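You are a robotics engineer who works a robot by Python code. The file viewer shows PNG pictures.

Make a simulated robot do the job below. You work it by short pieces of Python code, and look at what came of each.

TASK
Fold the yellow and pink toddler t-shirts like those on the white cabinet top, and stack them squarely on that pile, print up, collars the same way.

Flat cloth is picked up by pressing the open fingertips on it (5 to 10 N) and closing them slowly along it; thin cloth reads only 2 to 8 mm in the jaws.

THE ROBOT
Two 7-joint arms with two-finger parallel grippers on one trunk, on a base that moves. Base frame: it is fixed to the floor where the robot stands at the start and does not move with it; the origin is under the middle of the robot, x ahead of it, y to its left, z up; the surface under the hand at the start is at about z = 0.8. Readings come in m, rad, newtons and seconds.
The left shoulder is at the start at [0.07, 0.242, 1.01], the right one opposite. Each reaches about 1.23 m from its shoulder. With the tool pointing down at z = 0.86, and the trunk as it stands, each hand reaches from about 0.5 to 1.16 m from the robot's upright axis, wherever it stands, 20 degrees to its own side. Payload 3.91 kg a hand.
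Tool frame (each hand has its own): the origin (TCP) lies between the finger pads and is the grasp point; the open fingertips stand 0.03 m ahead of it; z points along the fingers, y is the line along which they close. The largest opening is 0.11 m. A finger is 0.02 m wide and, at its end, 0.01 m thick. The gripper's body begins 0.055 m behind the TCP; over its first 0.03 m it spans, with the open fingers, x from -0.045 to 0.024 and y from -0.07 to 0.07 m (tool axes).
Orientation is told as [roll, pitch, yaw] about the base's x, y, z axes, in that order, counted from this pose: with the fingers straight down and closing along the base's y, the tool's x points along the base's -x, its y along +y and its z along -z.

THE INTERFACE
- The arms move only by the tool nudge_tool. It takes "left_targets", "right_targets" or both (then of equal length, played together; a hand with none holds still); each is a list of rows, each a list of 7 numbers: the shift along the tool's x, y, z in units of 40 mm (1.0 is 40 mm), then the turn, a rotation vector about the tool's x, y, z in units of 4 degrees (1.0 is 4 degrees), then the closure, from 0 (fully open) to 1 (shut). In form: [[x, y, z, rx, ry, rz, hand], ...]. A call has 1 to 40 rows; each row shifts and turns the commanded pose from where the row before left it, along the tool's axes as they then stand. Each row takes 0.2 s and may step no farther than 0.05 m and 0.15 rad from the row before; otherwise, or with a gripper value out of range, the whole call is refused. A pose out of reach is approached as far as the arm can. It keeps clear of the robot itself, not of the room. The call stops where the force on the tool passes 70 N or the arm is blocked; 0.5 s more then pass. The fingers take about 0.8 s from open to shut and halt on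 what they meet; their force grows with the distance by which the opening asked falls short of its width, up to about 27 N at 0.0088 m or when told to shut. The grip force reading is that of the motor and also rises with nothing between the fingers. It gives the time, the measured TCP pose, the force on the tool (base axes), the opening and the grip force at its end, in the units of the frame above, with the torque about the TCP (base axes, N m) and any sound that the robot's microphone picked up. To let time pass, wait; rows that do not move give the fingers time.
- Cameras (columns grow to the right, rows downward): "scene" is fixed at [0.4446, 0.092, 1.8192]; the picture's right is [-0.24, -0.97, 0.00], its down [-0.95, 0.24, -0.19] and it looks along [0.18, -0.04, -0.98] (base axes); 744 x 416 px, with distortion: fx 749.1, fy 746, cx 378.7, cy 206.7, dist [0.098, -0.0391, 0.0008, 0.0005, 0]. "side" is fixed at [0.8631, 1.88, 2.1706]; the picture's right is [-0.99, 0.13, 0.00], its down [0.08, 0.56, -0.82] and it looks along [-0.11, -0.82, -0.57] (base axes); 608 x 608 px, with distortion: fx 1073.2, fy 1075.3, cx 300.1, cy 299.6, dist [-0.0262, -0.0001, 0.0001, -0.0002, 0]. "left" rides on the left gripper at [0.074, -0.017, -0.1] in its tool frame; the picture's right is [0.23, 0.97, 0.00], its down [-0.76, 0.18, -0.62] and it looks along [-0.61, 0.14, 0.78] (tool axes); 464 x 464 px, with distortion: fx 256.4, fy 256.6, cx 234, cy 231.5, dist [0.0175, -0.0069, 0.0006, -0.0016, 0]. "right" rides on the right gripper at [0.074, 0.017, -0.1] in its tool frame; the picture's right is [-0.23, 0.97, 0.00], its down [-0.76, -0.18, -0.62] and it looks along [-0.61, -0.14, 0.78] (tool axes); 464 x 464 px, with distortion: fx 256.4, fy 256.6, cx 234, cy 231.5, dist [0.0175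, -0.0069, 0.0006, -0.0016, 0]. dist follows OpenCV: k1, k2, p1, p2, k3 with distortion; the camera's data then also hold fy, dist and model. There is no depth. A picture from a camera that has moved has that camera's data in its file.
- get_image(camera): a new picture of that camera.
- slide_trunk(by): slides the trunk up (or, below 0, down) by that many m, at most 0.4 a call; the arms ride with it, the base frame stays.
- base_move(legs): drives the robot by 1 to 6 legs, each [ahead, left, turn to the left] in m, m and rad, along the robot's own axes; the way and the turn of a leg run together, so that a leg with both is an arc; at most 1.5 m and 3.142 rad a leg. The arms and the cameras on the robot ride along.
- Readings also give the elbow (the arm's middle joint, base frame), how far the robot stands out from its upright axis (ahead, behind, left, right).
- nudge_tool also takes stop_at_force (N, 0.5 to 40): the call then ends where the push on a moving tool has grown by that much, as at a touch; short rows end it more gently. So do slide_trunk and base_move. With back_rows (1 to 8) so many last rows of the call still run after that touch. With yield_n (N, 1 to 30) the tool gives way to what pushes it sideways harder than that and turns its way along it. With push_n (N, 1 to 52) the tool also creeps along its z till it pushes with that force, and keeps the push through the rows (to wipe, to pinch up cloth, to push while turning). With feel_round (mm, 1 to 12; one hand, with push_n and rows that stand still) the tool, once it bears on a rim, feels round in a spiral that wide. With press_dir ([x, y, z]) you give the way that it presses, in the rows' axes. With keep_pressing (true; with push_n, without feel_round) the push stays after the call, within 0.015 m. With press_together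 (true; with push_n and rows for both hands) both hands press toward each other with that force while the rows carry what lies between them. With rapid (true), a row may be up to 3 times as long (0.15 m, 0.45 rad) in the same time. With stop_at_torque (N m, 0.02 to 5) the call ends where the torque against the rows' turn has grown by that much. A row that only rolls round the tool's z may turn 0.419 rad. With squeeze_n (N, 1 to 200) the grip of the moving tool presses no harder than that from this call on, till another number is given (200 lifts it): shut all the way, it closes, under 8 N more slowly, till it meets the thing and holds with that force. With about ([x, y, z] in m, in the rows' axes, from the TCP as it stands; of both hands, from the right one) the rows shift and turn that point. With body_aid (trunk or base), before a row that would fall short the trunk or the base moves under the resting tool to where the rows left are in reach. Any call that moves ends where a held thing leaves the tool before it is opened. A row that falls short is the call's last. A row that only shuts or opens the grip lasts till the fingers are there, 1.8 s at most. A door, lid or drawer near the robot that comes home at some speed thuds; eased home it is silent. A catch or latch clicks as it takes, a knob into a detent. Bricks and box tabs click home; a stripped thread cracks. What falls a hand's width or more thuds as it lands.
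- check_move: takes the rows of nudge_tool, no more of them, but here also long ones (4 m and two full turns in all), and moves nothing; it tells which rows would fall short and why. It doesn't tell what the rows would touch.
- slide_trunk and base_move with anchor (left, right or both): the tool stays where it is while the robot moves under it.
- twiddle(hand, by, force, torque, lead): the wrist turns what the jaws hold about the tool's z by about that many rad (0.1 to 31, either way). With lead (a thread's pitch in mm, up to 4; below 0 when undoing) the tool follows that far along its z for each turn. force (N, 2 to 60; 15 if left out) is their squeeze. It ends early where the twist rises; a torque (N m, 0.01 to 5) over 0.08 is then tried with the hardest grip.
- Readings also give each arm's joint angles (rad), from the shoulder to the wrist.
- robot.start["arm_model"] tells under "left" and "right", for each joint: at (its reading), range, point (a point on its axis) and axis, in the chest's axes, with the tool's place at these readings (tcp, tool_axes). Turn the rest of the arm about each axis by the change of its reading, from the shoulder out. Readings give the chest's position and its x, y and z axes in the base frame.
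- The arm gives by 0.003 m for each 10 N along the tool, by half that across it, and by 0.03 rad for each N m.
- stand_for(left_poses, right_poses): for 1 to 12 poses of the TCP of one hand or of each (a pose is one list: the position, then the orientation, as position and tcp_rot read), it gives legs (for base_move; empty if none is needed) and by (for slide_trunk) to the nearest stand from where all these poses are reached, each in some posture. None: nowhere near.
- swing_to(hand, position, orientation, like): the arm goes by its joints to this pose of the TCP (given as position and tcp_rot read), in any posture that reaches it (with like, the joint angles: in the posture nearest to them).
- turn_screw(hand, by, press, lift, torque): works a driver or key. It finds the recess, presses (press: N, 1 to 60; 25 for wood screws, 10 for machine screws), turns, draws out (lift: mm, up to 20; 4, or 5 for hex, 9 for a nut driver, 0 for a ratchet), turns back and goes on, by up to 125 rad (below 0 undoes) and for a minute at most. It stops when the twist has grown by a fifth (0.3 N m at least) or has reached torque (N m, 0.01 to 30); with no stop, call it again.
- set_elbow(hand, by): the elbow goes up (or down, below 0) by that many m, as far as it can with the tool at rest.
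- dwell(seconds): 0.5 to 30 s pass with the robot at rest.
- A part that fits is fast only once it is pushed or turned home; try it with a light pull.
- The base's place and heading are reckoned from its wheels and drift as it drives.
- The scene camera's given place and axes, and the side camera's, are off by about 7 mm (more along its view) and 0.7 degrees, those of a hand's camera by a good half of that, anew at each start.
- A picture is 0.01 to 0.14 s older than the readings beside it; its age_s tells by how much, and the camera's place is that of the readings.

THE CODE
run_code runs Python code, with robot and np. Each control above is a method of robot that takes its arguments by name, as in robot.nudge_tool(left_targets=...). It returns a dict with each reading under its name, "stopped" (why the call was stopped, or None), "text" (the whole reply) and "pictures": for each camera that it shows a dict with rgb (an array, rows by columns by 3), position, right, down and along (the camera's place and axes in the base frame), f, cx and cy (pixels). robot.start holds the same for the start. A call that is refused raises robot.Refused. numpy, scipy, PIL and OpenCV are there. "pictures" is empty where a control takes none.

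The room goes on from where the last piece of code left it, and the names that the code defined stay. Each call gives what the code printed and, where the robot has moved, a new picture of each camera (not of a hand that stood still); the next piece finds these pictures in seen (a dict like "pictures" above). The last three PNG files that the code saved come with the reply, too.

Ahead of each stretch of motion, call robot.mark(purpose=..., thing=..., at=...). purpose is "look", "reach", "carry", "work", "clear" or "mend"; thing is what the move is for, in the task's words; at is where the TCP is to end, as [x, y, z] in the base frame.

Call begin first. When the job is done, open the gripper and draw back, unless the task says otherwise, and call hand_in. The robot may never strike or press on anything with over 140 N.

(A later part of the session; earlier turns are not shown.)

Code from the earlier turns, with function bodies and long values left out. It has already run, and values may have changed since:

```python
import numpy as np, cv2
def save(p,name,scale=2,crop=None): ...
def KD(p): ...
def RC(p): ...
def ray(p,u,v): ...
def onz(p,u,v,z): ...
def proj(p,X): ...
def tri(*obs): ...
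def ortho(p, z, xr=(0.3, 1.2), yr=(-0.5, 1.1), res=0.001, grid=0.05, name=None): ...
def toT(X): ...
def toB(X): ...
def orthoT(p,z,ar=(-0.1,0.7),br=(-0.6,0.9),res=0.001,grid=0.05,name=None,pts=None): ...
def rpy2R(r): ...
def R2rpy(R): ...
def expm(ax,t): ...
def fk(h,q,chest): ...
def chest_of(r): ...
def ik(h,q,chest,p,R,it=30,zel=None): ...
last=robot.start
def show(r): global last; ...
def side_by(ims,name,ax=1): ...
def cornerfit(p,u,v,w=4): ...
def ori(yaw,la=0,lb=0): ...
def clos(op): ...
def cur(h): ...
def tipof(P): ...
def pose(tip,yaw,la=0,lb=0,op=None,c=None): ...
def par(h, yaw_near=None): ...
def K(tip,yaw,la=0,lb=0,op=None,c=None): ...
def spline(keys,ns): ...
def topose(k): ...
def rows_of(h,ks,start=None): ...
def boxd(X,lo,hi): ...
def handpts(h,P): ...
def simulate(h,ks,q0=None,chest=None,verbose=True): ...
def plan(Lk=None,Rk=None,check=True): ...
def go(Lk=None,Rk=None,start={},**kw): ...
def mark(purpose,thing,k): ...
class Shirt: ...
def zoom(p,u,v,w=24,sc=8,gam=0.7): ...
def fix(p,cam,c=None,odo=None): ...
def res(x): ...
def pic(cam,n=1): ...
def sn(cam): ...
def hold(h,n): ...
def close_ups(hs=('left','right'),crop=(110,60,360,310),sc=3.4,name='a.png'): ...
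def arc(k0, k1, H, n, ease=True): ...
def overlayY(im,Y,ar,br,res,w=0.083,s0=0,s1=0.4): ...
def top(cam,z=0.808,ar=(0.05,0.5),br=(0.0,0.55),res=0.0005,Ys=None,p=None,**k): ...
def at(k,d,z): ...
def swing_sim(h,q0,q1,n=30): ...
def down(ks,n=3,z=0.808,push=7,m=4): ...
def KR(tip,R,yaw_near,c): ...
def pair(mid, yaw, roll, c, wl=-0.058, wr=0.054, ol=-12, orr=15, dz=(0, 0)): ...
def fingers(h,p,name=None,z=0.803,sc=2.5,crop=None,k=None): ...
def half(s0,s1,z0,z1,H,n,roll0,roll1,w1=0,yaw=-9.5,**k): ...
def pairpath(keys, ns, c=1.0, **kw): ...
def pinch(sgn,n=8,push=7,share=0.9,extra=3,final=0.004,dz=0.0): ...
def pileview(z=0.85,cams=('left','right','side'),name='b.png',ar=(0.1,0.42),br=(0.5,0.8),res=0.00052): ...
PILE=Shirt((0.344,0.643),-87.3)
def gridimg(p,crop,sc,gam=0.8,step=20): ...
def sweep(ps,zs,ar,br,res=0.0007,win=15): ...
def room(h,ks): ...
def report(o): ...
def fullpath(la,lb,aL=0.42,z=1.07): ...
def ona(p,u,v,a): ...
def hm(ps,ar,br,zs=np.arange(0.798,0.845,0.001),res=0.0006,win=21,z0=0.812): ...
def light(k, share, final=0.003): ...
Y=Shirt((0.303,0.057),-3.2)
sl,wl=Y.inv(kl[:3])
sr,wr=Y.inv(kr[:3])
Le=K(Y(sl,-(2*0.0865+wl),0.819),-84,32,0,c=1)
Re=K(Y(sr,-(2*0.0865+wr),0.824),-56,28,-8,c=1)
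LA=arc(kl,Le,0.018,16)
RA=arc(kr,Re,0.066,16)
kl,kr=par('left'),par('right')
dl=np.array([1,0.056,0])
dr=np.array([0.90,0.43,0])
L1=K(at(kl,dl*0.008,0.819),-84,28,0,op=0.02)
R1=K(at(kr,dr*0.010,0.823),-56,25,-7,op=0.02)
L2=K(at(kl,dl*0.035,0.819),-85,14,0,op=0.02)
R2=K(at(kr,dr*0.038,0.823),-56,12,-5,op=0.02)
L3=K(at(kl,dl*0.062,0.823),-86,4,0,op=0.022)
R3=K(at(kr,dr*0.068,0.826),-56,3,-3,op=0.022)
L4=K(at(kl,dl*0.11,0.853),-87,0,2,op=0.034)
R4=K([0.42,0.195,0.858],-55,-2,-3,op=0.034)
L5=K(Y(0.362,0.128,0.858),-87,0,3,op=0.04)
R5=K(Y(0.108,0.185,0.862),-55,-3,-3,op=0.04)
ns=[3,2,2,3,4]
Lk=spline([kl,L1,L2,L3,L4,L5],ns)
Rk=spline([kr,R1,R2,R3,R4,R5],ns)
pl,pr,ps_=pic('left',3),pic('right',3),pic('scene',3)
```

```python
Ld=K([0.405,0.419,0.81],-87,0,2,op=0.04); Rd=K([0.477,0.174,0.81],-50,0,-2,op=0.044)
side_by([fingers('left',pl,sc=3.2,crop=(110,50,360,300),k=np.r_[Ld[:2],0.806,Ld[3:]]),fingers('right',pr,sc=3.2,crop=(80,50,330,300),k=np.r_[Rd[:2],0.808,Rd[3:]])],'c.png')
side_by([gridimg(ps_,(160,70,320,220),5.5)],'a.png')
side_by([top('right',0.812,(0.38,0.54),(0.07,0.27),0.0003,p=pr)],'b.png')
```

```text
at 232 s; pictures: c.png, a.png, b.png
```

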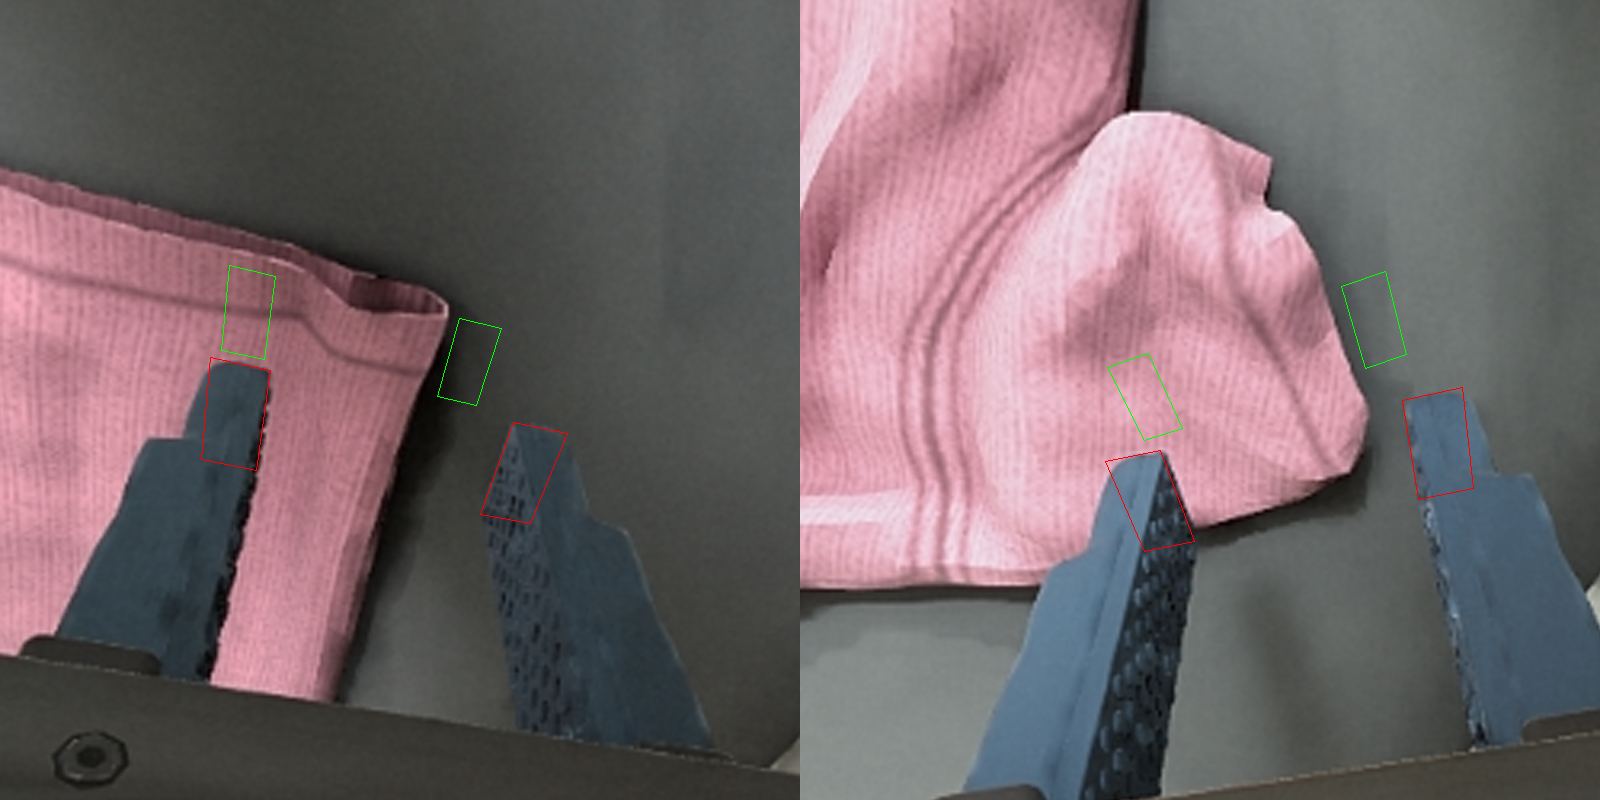

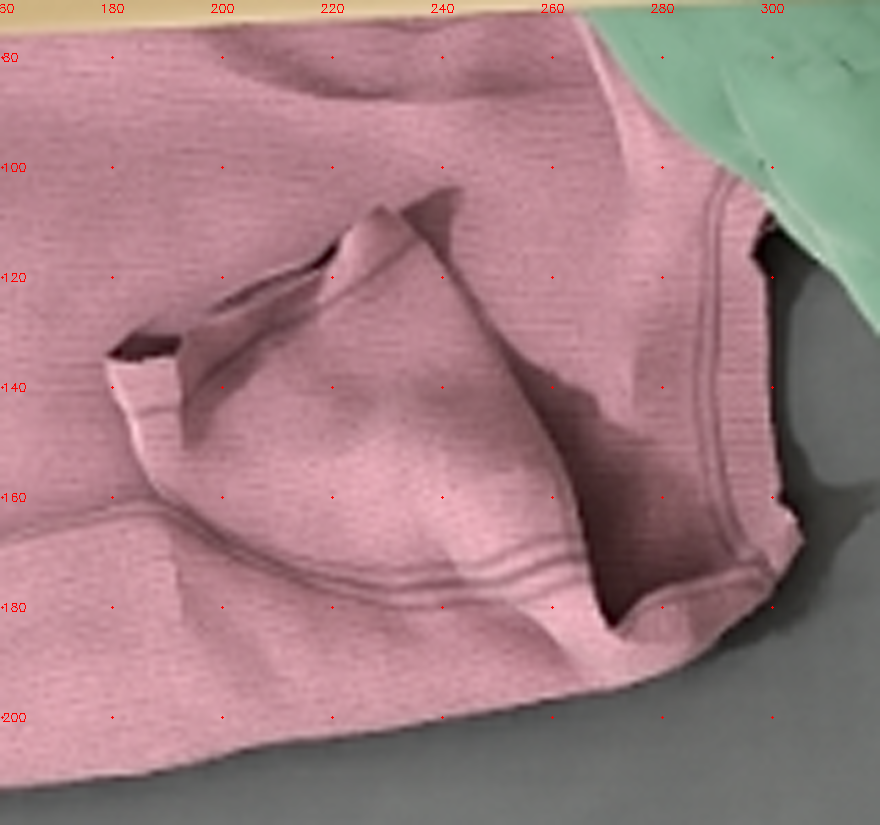

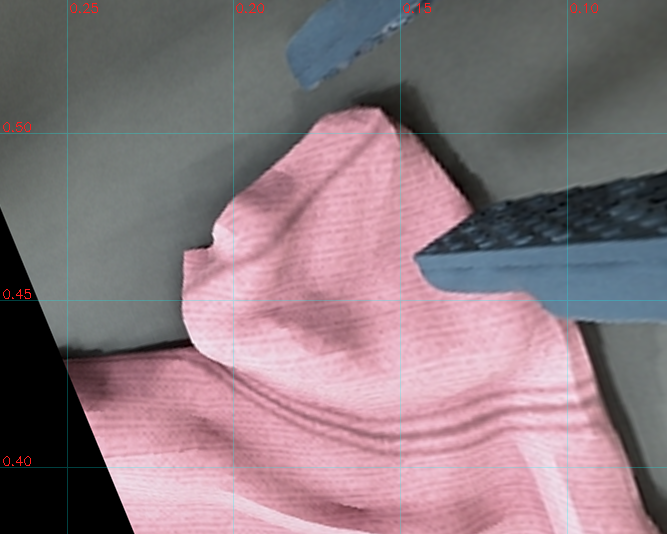

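```python
Ld=K([0.4075,0.418,0.81],-87,0,2,op=0.038); Rd=K([0.4825,0.170,0.81],-49,0,-2,op=0.04)
mark('reach','far side of the pink t-shirt',Rd)
down({'left':Ld,'right':Rd},n=4,z=0.806,push=7,m=4)
pinch({'left':-1,'right':-1},n=8,push=7,final=0.008,extra=1)
close_ups(crop=(80,20,400,300),sc=2.7,name='b.png')
print(Y.inv(par('left')[:3]),Y.inv(par('right')[:3]))
```

```text
t 232.9 stopped None
left T [0.4079 0.4198 0.8358] rpyT [ -0.1  -2.4 -87.1] F [-0.1, 0.2, 0.5] open 0.0382 gf 0.0 
    q [1.857, 0.543, -1.728, 1.414, 1.829, -1.564, -0.66] elb [0.043  0.7825 1.012 ]
right T [0.483  0.169  0.8355] rpyT [  1.3   1.4 -48.9] F [0.6, 0.3, 0.1] open 0.0406 gf 0.2 
    q [1.782, 0.417, -1.644, 1.14, -1.384, 1.632, -1.569] elb [ 0.0726 -0.1369  0.986 ]
  | left joints allow a turn about the tool's z of: [2.269, -3.84]
  | right joints allow a turn about the tool's z of: [4.712, -1.396]
left now [  0.4079   0.4185   0.8058 -87.1463  -0.0054   2.4091   0.6545] miss [ 0.0004  0.0005 -0.0002 -0.1463 -0.0054  0.4091]
right now [  0.483    0.17     0.8055 -48.9434  -0.0903  -1.9024   0.6364] miss [ 0.0005 -0.     -0.0005  0.0566 -0.0903  0.0976]
t 233.9 stopped None
left T [0.4079 0.4192 0.8319] rpyT [ -0.2  -2.3 -87.1] F [1.5, 0.7, 7.8] open 0.0377 gf 0.0 
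    q [1.85, 0.541, -1.728, 1.412, 1.827, -1.562, -0.66] elb [0.0442 0.7817 1.009 ]
right T [0.4832 0.1688 0.833 ] rpyT [  1.1   1.3 -48.9] F [1.2, -0.4, 7.4] open 0.0406 gf 0.2 
    q [1.778, 0.415, -1.646, 1.136, -1.386, 1.63, -1.571] elb [ 0.0734 -0.1358  0.984 ]
  | left joints allow a turn about the tool's z of: [2.269, -3.84]
  | right joints allow a turn about the tool's z of: [4.712, -1.396]
left now [  0.4079   0.418    0.8019 -87.1473   0.0575   2.2975   0.6545] miss [-0.     -0.0005 -0.0039 -0.001   0.0629 -0.1116]
right now [  0.4832   0.1697   0.803  -48.9401   0.0449  -1.7086   0.6364] miss [ 0.0002 -0.0003 -0.0025  0.0033  0.1352  0.1937]
t 236.3 stopped None
left T [0.3948 0.4181 0.832 ] rpyT [  0.1  -1.9 -86.9] F [1.8, -0.1, 6.2] open 0.0034 gf 22.9 
    q [1.855, 0.557, -1.724, 1.456, 1.819, -1.564, -0.63] elb [0.0407 0.7892 1.01  ]
right T [0.4725 0.16   0.8328] rpyT [  1.6   1.4 -48.8] F [2.5, 0.2, 7.7] open 0.0041 gf 19.3 
    q [1.78, 0.449, -1.641, 1.187, -1.388, 1.623, -1.557] elb [ 0.0663 -0.1524  0.983 ]
  | left joints allow a turn about the tool's z of: [2.269, -3.84]
  | right joints allow a turn about the tool's z of: [4.712, -1.396]
left [  0.3949   0.4172   0.802  -86.9128  -0.2162   1.8818   1.    ]
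right [  0.4726   0.1611   0.8028 -48.7758  -0.2623  -2.1345   1.    ]
[0.3545 0.1118] [0.0944 0.1751]
at 236 s; pictures: scene, right, left, side, b.png
```

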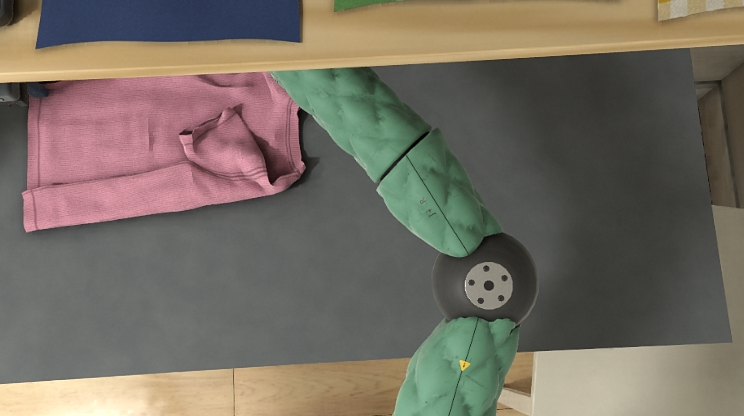

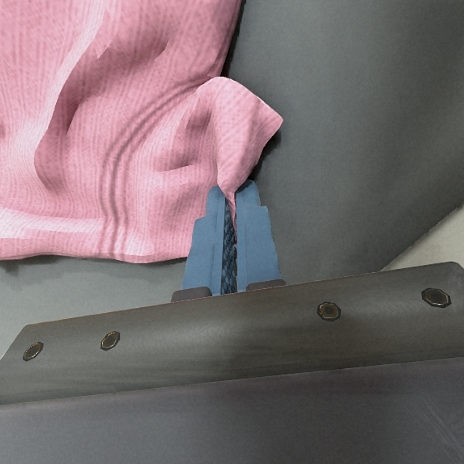

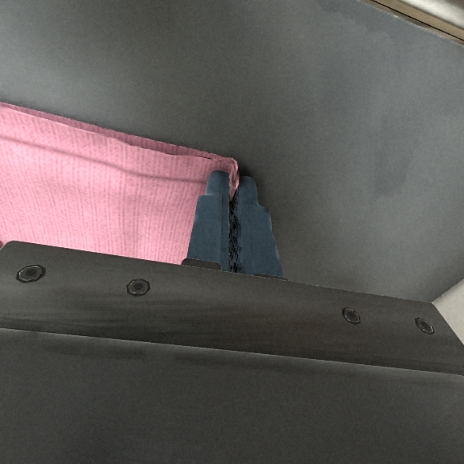

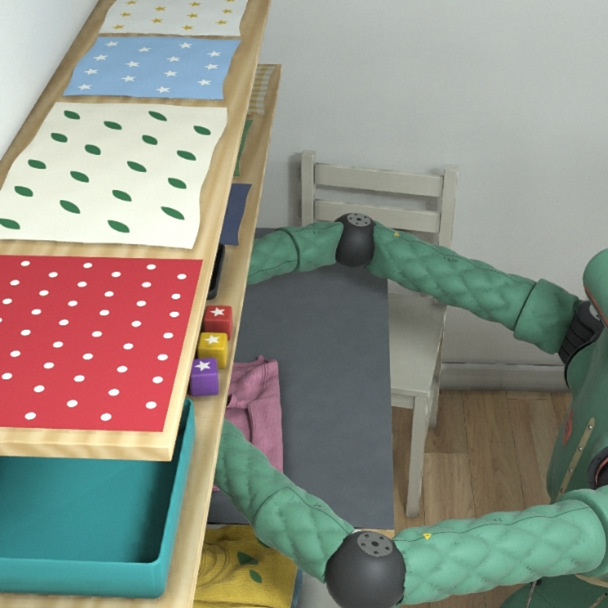

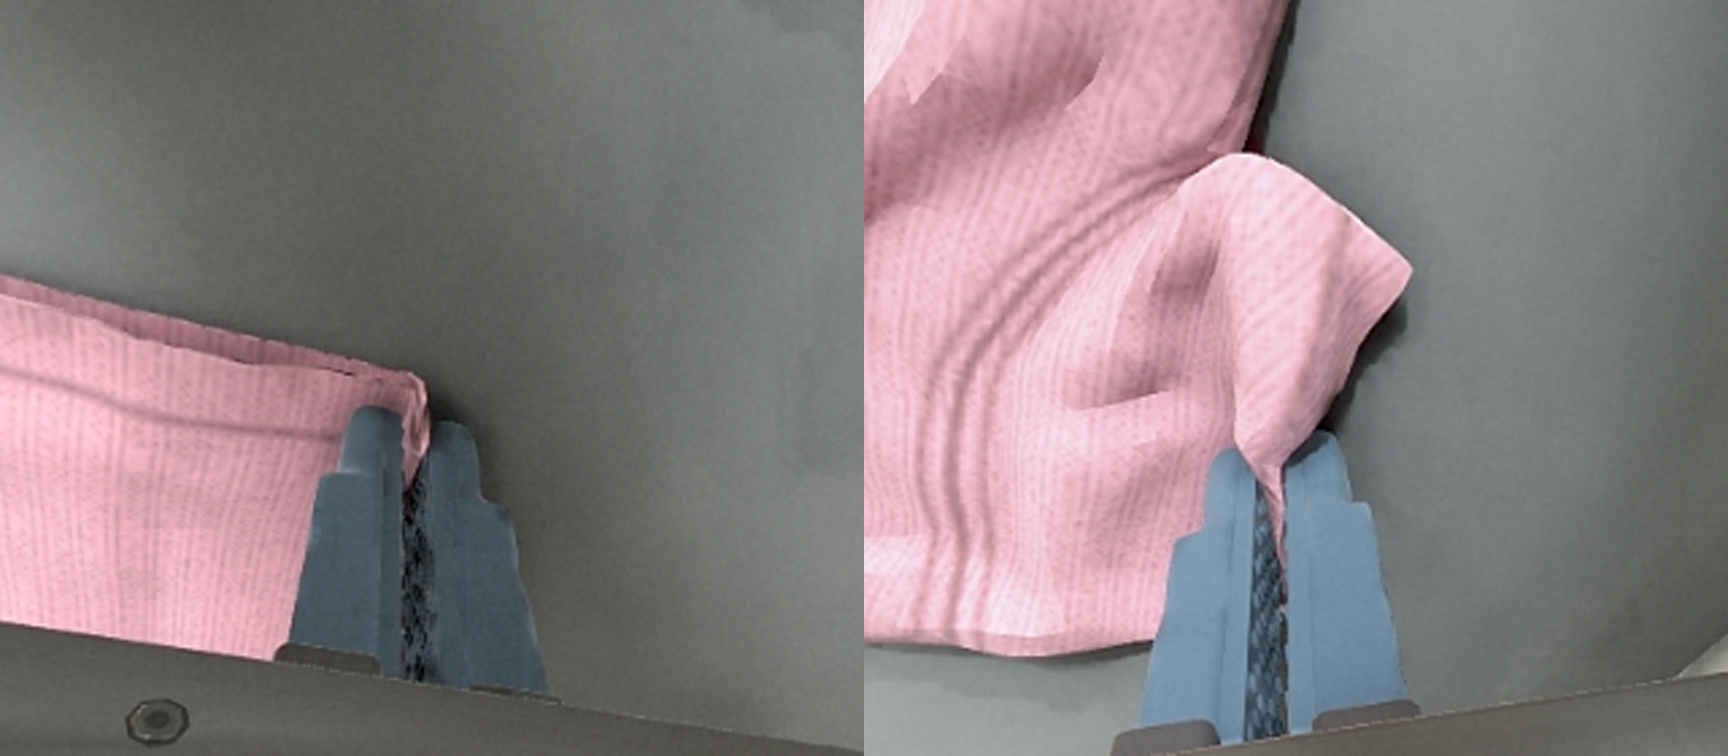

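```python
kl,kr=par('left'),par('right')
sl,wl=Y.inv(kl[:3]); sr,wr=Y.inv(kr[:3])
Le=K(Y(sl+0.001,2*0.079-wl,0.822),-88,-32,0,c=1); Re=K(Y(sr-0.002,-0.003,0.833),-122,-29,-8,c=1)
LA=arc(kl,Le,0.022,16); RA=arc(kr,Re,0.064,16)
kw=plan(LA,RA)
```

```text
left 16 rows; max step 0.010 m 0.043 rad
left shelf 0.082 (row 7) table 0.064 ikerr 0.0001 q [ 1.94  0.72 -1.78  1.93  1.31 -1.31 -0.27] elbow [-0.01  0.86  1.03]
right 16 rows; max step 0.023 m 0.107 rad
right shelf 0.033 (row 7) table 0.070 ikerr 0.0001 q [ 1.87  0.82 -1.66  1.99 -1.75  1.29  0.2 ] elbow [-0.04 -0.32  0.99]
hand-hand 0.124 (row 3)
every row is in reach
at 236 s; pictures: scene, side
```

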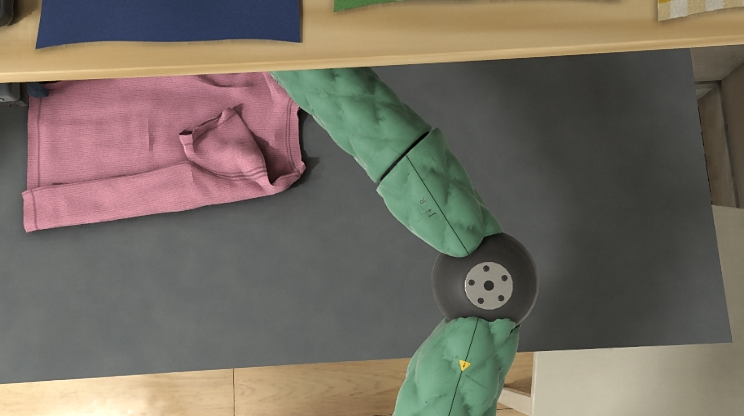

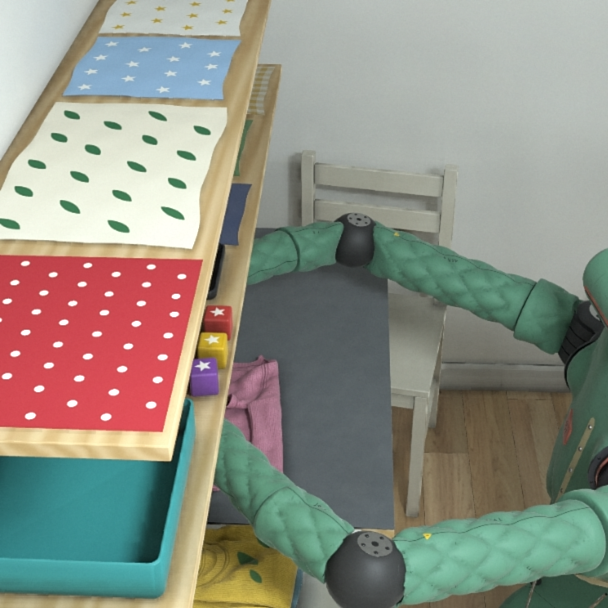

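```python
mark('work','far side of the pink t-shirt',Re)
go(LA,RA)
side_by([top(c,0.812,(0.12,0.46),(0.02,0.48),0.00085,Y,s1=0.373) for c in('scene','left','right')],'b.png')
```

```text
t 240.0 stopped None
left T [0.3131 0.4139 0.8442] rpyT [ 31.5  -1.2 -88.3] F [-0.1, 0.2, 0.3] open 0.0034 gf 21.9 
    q [1.95, 0.719, -1.78, 1.936, 1.318, -1.316, -0.265] elb [-0.0171  0.8637  1.032 ]
right T [0.2796 0.1446 0.8568] rpyT [  21.3   21.3 -118. ] F [-0.3, 0.3, 0.5] open 0.0038 gf 18.2 
    q [1.874, 0.826, -1.648, 2.0, -1.749, 1.3, 0.202] elb [-0.0511 -0.323   0.996 ]
  | left joints allow a turn about the tool's z of: [2.793, -3.316]
  | right joints allow a turn about the tool's z of: [2.793, -3.142]
left now [  0.3288   0.4138   0.8186 -88.0076 -31.5328   0.1699   1.    ] miss [-0.0004 -0.0007 -0.0034 -0.0076  0.4672  0.1699]
right now [   0.294     0.1485    0.8308 -122.0823  -28.7788   -7.682     1.    ] miss [-0.0009 -0.0007 -0.0022 -0.0823  0.2212  0.318 ]
at 240 s; pictures: scene, right, left, side, b.png
```

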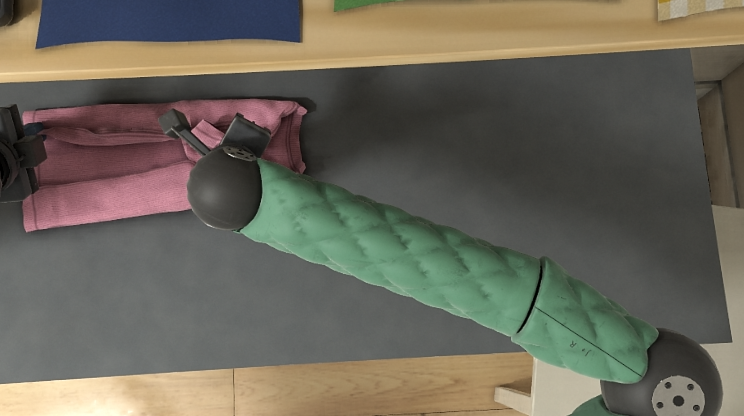

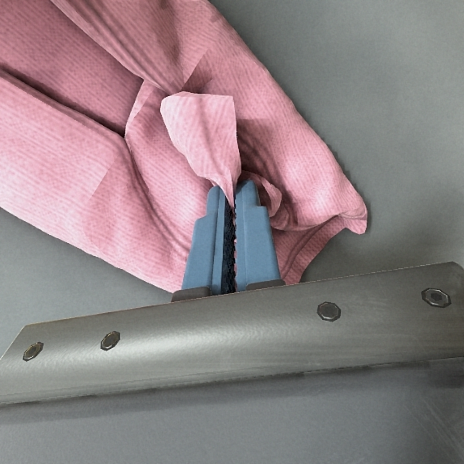

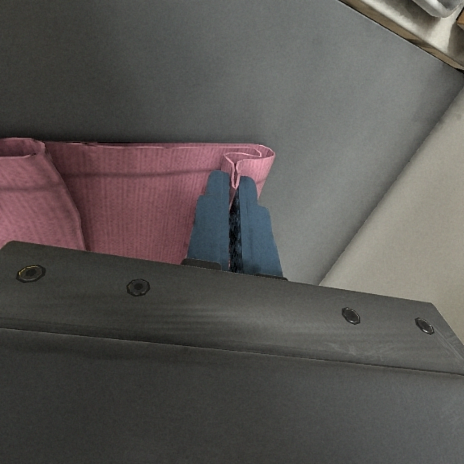

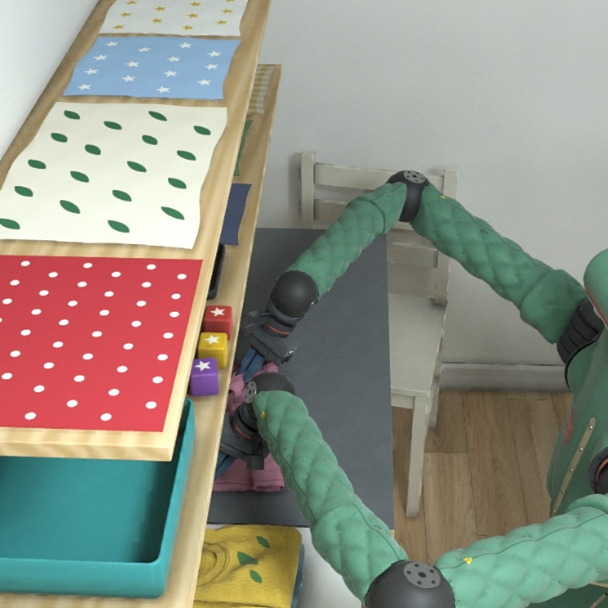

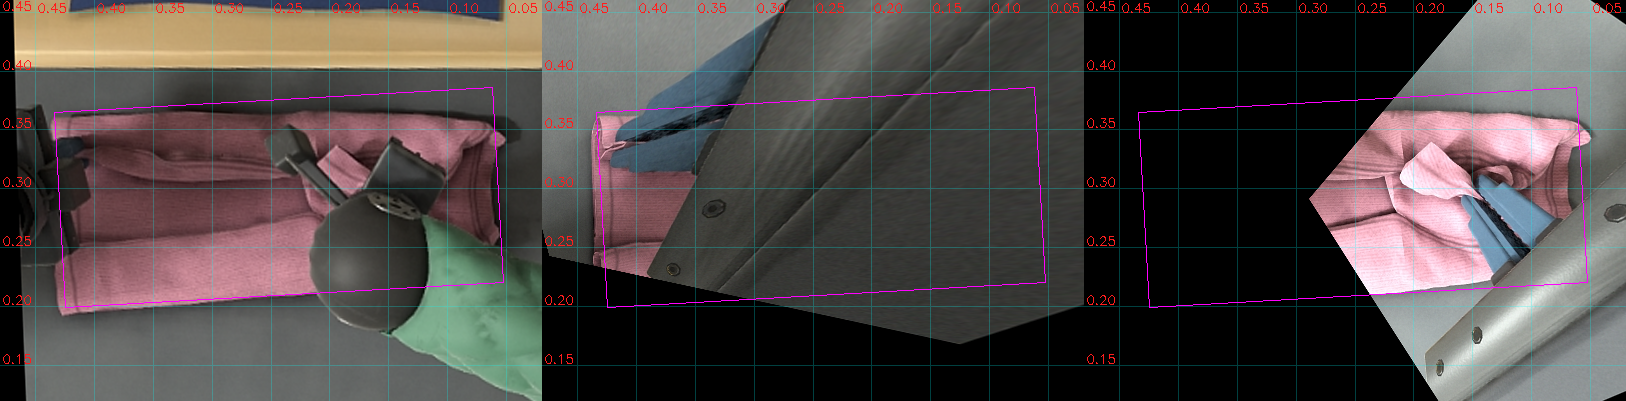

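```python
kr=par('right')
R1=K([0.312,0.149,0.838],-120,-24,-7,c=1); R2=K([0.330,0.150,0.838],-118,-20,-6,c=1)
Rk=spline([kr,R1,R2],[3,3])
plan(None,Rk,False)
mark('work','far sleeve of the pink t-shirt',R2)
go(None,Rk)
side_by([top(c,0.815,(0.17,0.42),(0.02,0.32),0.0004,Y,s1=0.373) for c in('scene','right')],'b.png')
```

```text
right 6 rows; max step 0.008 m 0.032 rad
right shelf 0.083 (row 5) table 0.074 ikerr 0.0000 q [ 1.87  0.74 -1.65  1.81 -1.59  1.38 -0.  ] elbow [-0.02 -0.29  1.  ]
t 241.6 stopped None
left T [0.3133 0.4138 0.8442] rpyT [ 31.5  -1.2 -88.3] F [-0.4, 0.0, 0.4] open 0.0034 gf 22.3 
    q [1.95, 0.719, -1.78, 1.937, 1.319, -1.316, -0.265] elb [-0.0171  0.8637  1.033 ]
right T [0.3205 0.1469 0.8661] rpyT [  15.    14.4 -116.1] F [-0.3, 0.3, -0.1] open 0.0036 gf 18.7 
    q [1.873, 0.749, -1.637, 1.824, -1.587, 1.389, 0.003] elb [-0.0235 -0.2914  1.003 ]
  | right joints allow a turn about the tool's z of: [2.967, -2.967]
right now [   0.3306    0.15      0.838  -118.0402  -19.8046   -5.9304    1.    ] miss [ 0.0006 -0.      0.     -0.0402  0.1954  0.0696]
at 242 s; pictures: scene, right, side, b.png
```

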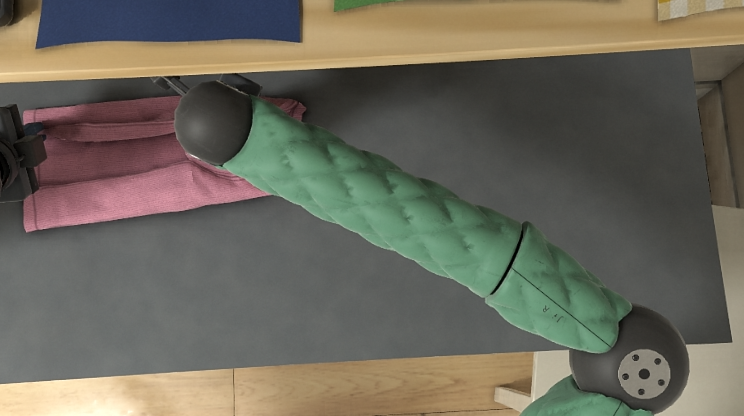

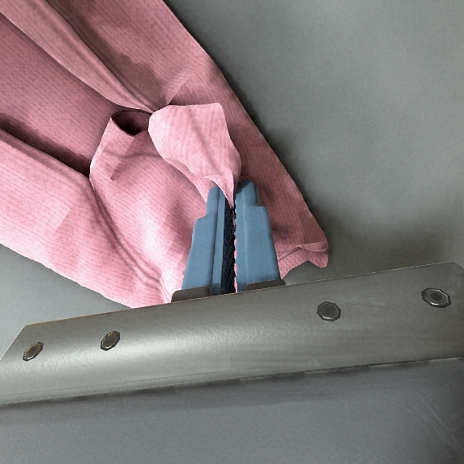

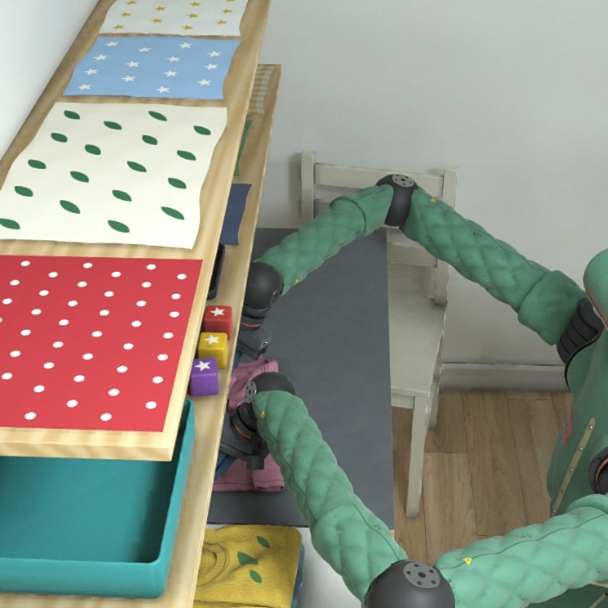

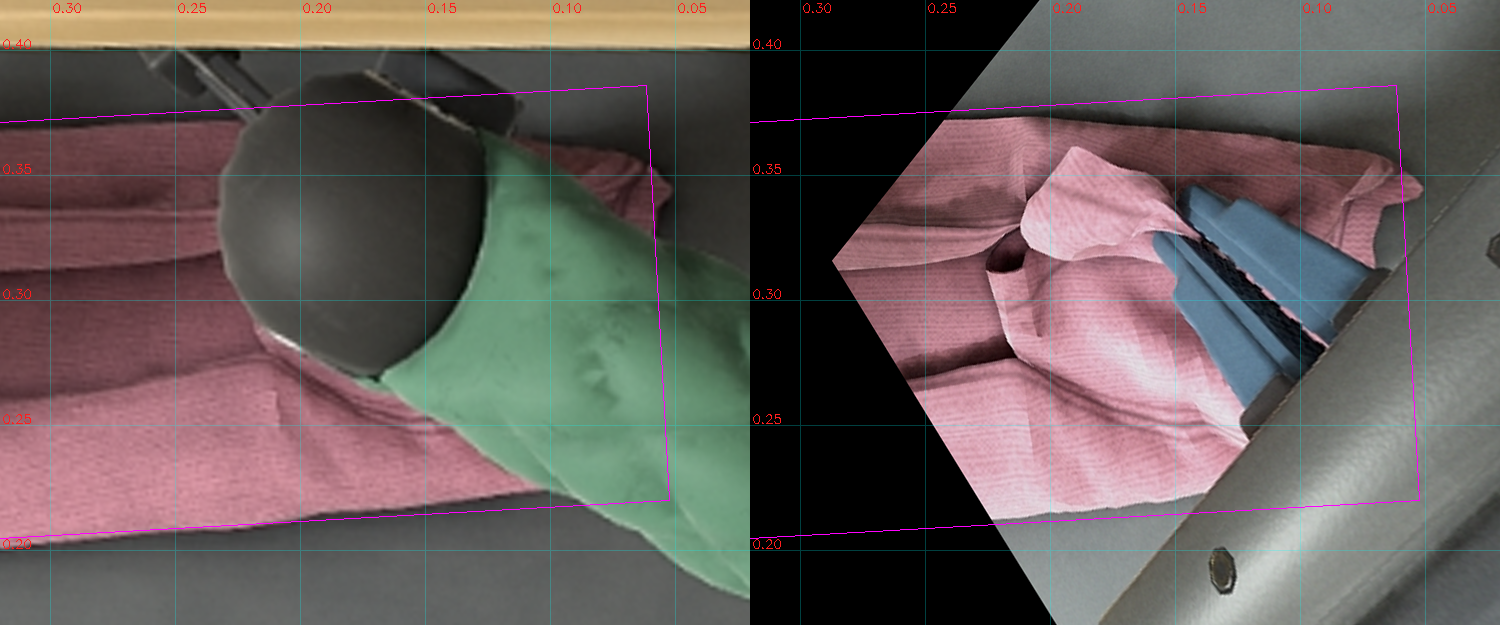

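```python
p0=fix(robot.start['pictures']['side'],'side') if fix.__code__.co_argcount>1 else fix(robot.start['pictures']['side'])
side_by([top('side',0.84,(0.1,0.42),(0.5,0.8),0.0005,PILE,p=p0,w=0.082,s1=0.195),top('side',0.86,(0.1,0.42),(0.5,0.8),0.0005,PILE,w=0.082,s1=0.195)],'a.png')
```

```text
at 242 s; pictures: a.png
```

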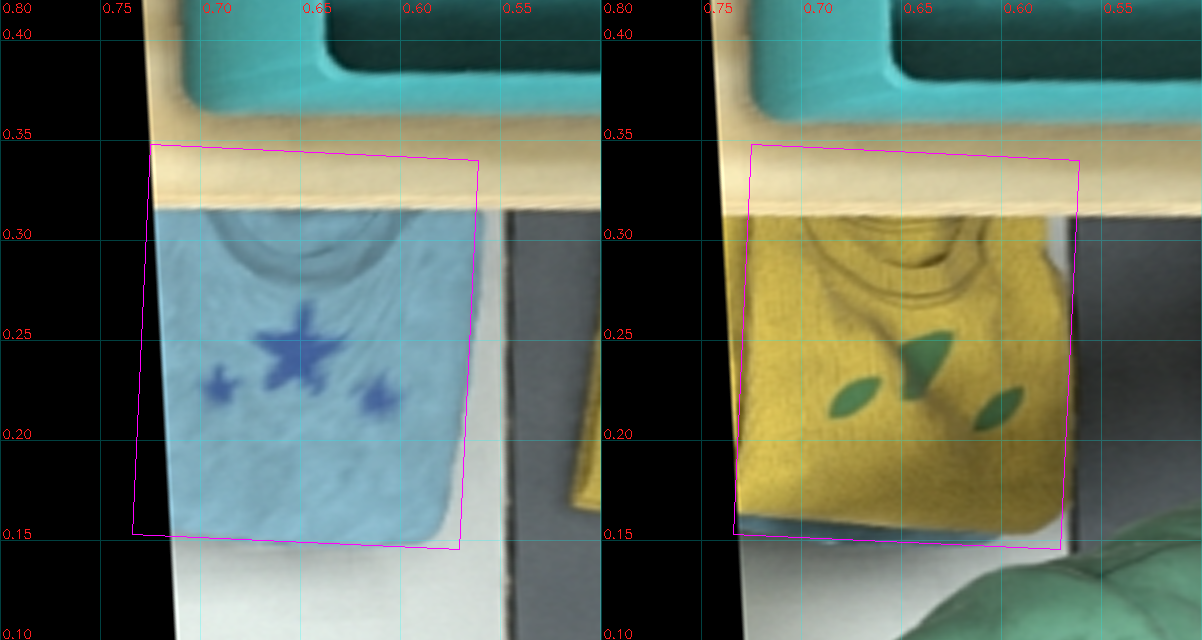

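```python
kr=par('right')
R1=K([0.365,0.152,0.852],-108,-12,-5,c=1); R2=K([0.400,0.153,0.856],-98,-4,-4,c=1)
Rk=spline([kr,R1,R2],[3,4])
plan(None,Rk,False)
mark('mend','far sleeve of the pink t-shirt',R2)
go(None,Rk)
side_by([top(c,0.81,(0.17,0.45),(0.02,0.32),0.0004,Y,s1=0.373) for c in('scene','right')],'b.png')
```

```text
right 7 rows; max step 0.015 m 0.079 rad
right shelf 0.052 (row 6) table 0.101 ikerr 0.0000 q [ 1.85  0.57 -1.63  1.43 -1.36  1.6  -0.57] elbow [ 0.03 -0.21  1.01]
t 243.6 stopped None
left T [0.3129 0.4143 0.8447] rpyT [ 31.5  -1.3 -88.3] F [-0.1, -0.3, 0.2] open 0.0034 gf 22.4 
    q [1.95, 0.721, -1.78, 1.939, 1.318, -1.316, -0.264] elb [-0.0171  0.8637  1.033 ]
right T [0.3972 0.1513 0.8865] rpyT [  3.8   5.  -97.9] F [0.0, 0.6, 0.1] open 0.0038 gf 18.2 
    q [1.855, 0.585, -1.623, 1.456, -1.365, 1.587, -0.559] elb [ 0.026 -0.219  1.012]
  | right joints allow a turn about the tool's z of: [3.665, -2.443]
right now [  0.3995   0.1536   0.8567 -98.0229  -4.4313  -4.4131   1.    ] miss [-0.0005  0.0006  0.0007 -0.0229 -0.4313 -0.4131]
at 244 s; pictures: scene, right, side, b.png
```

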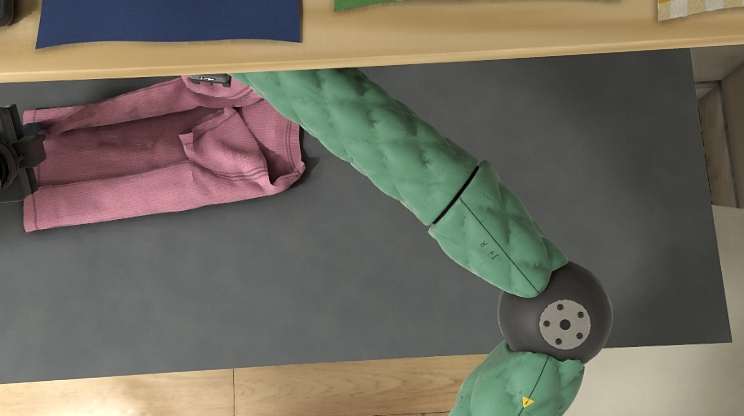

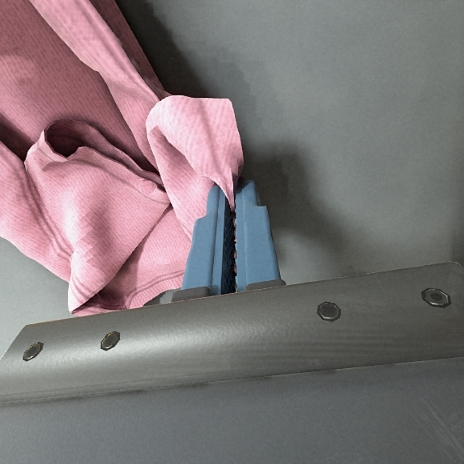

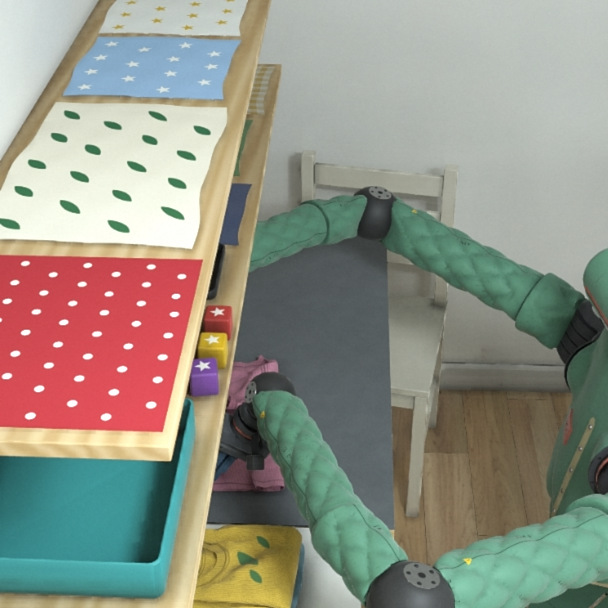

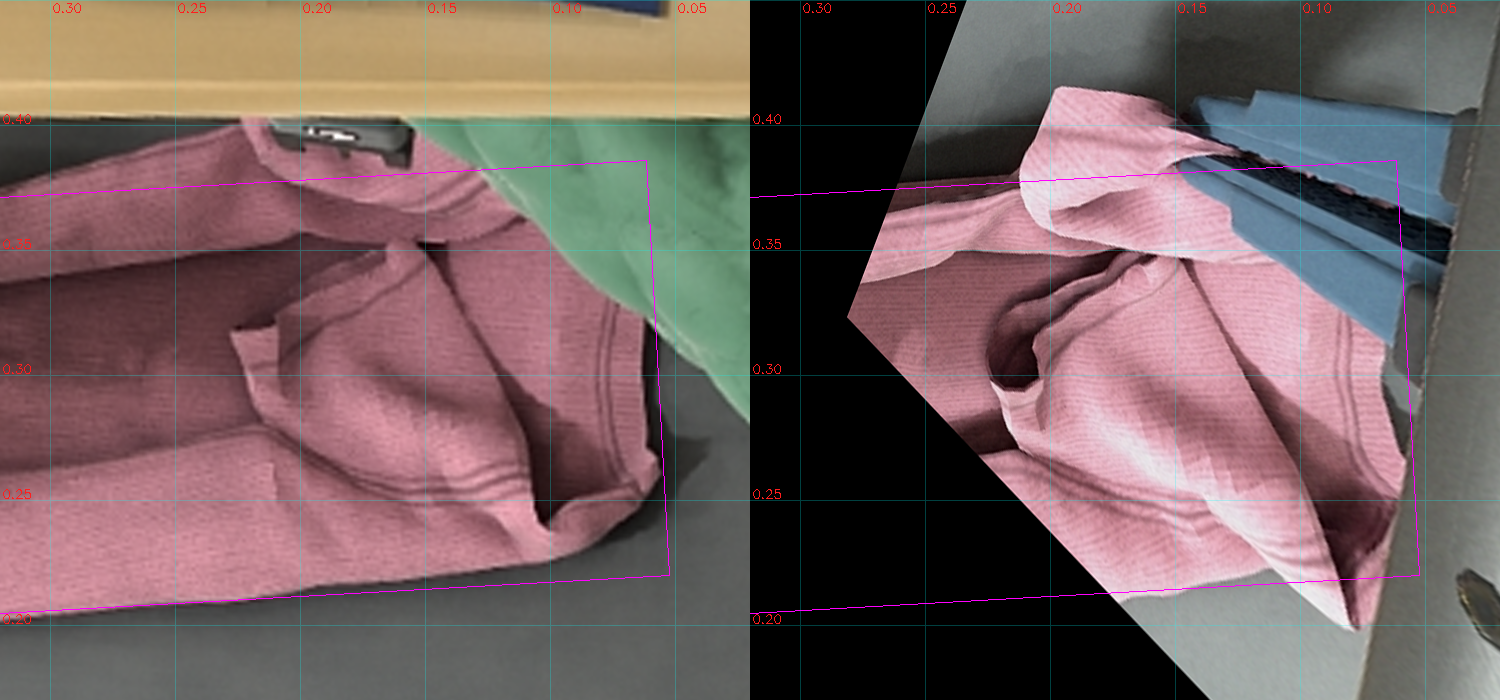

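```python
kr=par('right')
R2=K([0.447,0.157,0.838],-80,4,-4,c=1)
Rk=spline([kr,K([0.428,0.155,0.852],-88,0,-4,c=1),R2],[3,3])
mark('mend','far sleeve of the pink t-shirt',R2)
go(None,Rk)
side_by([top(c,0.81,(0.17,0.48),(0.02,0.32),0.0004,Y,s1=0.373) for c in('scene','right')],'b.png')
```

```text
t 245.5 stopped None
left T [0.3129 0.4144 0.8446] rpyT [ 31.5  -1.3 -88.3] F [0.0, -0.3, 0.2] open 0.0034 gf 22.8 
    q [1.95, 0.721, -1.78, 1.939, 1.318, -1.318, -0.264] elb [-0.0171  0.8637  1.034 ]
right T [0.449  0.1551 0.8673] rpyT [ -3.4   4.4 -80. ] F [0.1, 0.6, 0.1] open 0.0038 gf 17.8 
    q [1.801, 0.468, -1.609, 1.203, -1.311, 1.707, -1.0] elb [ 0.0599 -0.1617  0.994 ]
  | right joints allow a turn about the tool's z of: [4.189, -1.92]
right now [  0.4468   0.1571   0.8374 -79.909    4.095   -3.7549   1.    ] miss [-0.0002  0.0001 -0.0006  0.091   0.095   0.2451]
at 245 s; pictures: scene, right, side, b.png
```

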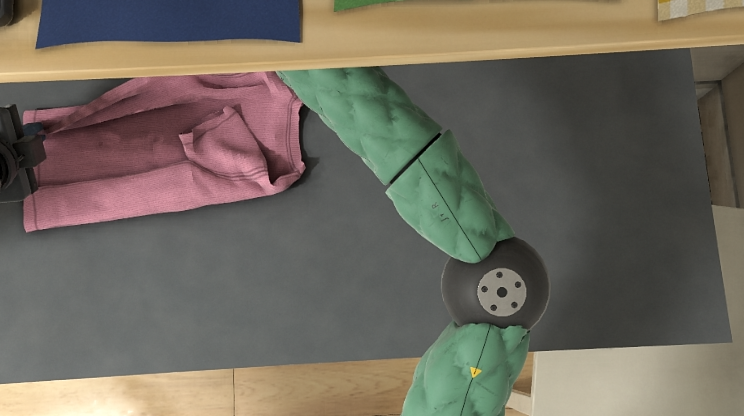

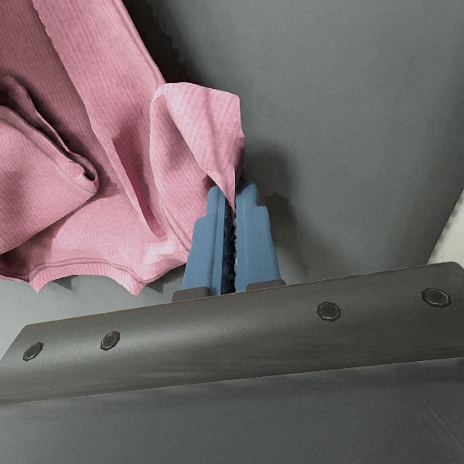

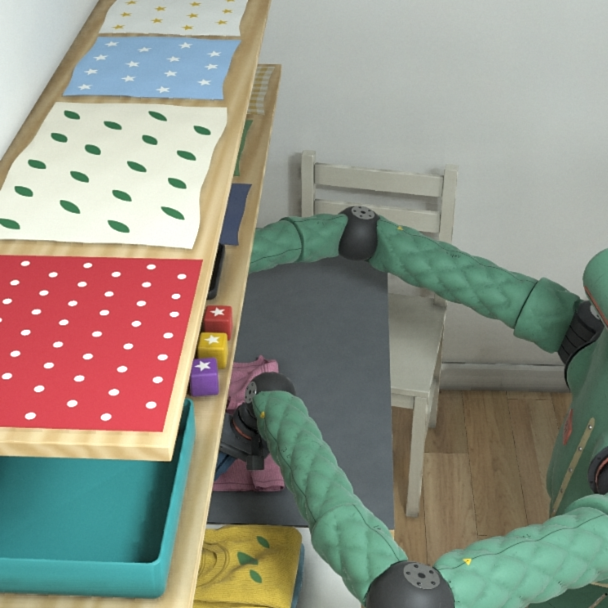

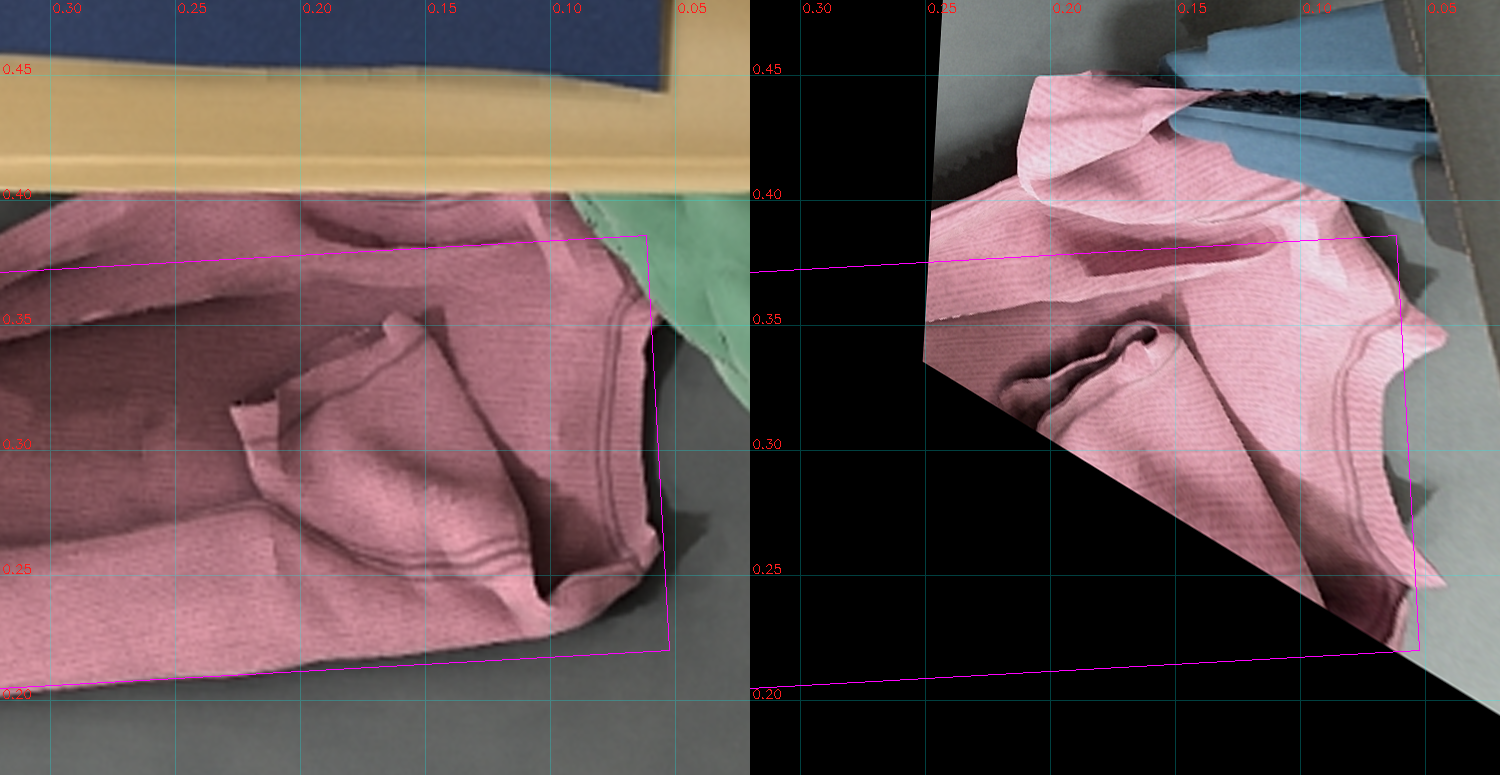

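```python
kr=par('right')
Re=K([0.326,0.148,0.835],-116,-24,-7,c=1)
RA=arc(kr,Re,0.028,10)
plan(None,RA,False)
mark('work','far sleeve of the pink t-shirt',Re)
go(None,RA)
side_by([top(c,0.812,(0.17,0.42),(0.02,0.32),0.0004,Y,s1=0.373) for c in('scene','right')],'b.png')
```

```text
right 10 rows; max step 0.025 m 0.097 rad
right shelf 0.047 (row 3) table 0.080 ikerr 0.0000 q [ 1.86  0.77 -1.64  1.86 -1.66  1.34 -0.  ] elbow [-0.03 -0.3   0.99]
t 248.3 stopped None
left T [0.3131 0.414  0.8445] rpyT [ 31.5  -1.2 -88.3] F [-0.4, 0.0, 0.2] open 0.0034 gf 22.2 
    q [1.95, 0.721, -1.78, 1.936, 1.319, -1.318, -0.265] elb [-0.0171  0.8637  1.032 ]
right T [0.3138 0.144  0.8623] rpyT [  18.9   16.7 -113.2] F [0.1, 0.2, 0.5] open 0.0036 gf 18.6 
    q [1.874, 0.778, -1.648, 1.878, -1.649, 1.33, 0.002] elb [-0.0344 -0.3036  1.    ]
  | right joints allow a turn about the tool's z of: [2.967, -2.967]
right now [   0.3259    0.1477    0.8351 -115.9614  -23.9622   -7.275     1.    ] miss [-0.0001 -0.0003  0.0001  0.0386  0.0378 -0.275 ]
at 248 s; pictures: scene, right, side, b.png
```

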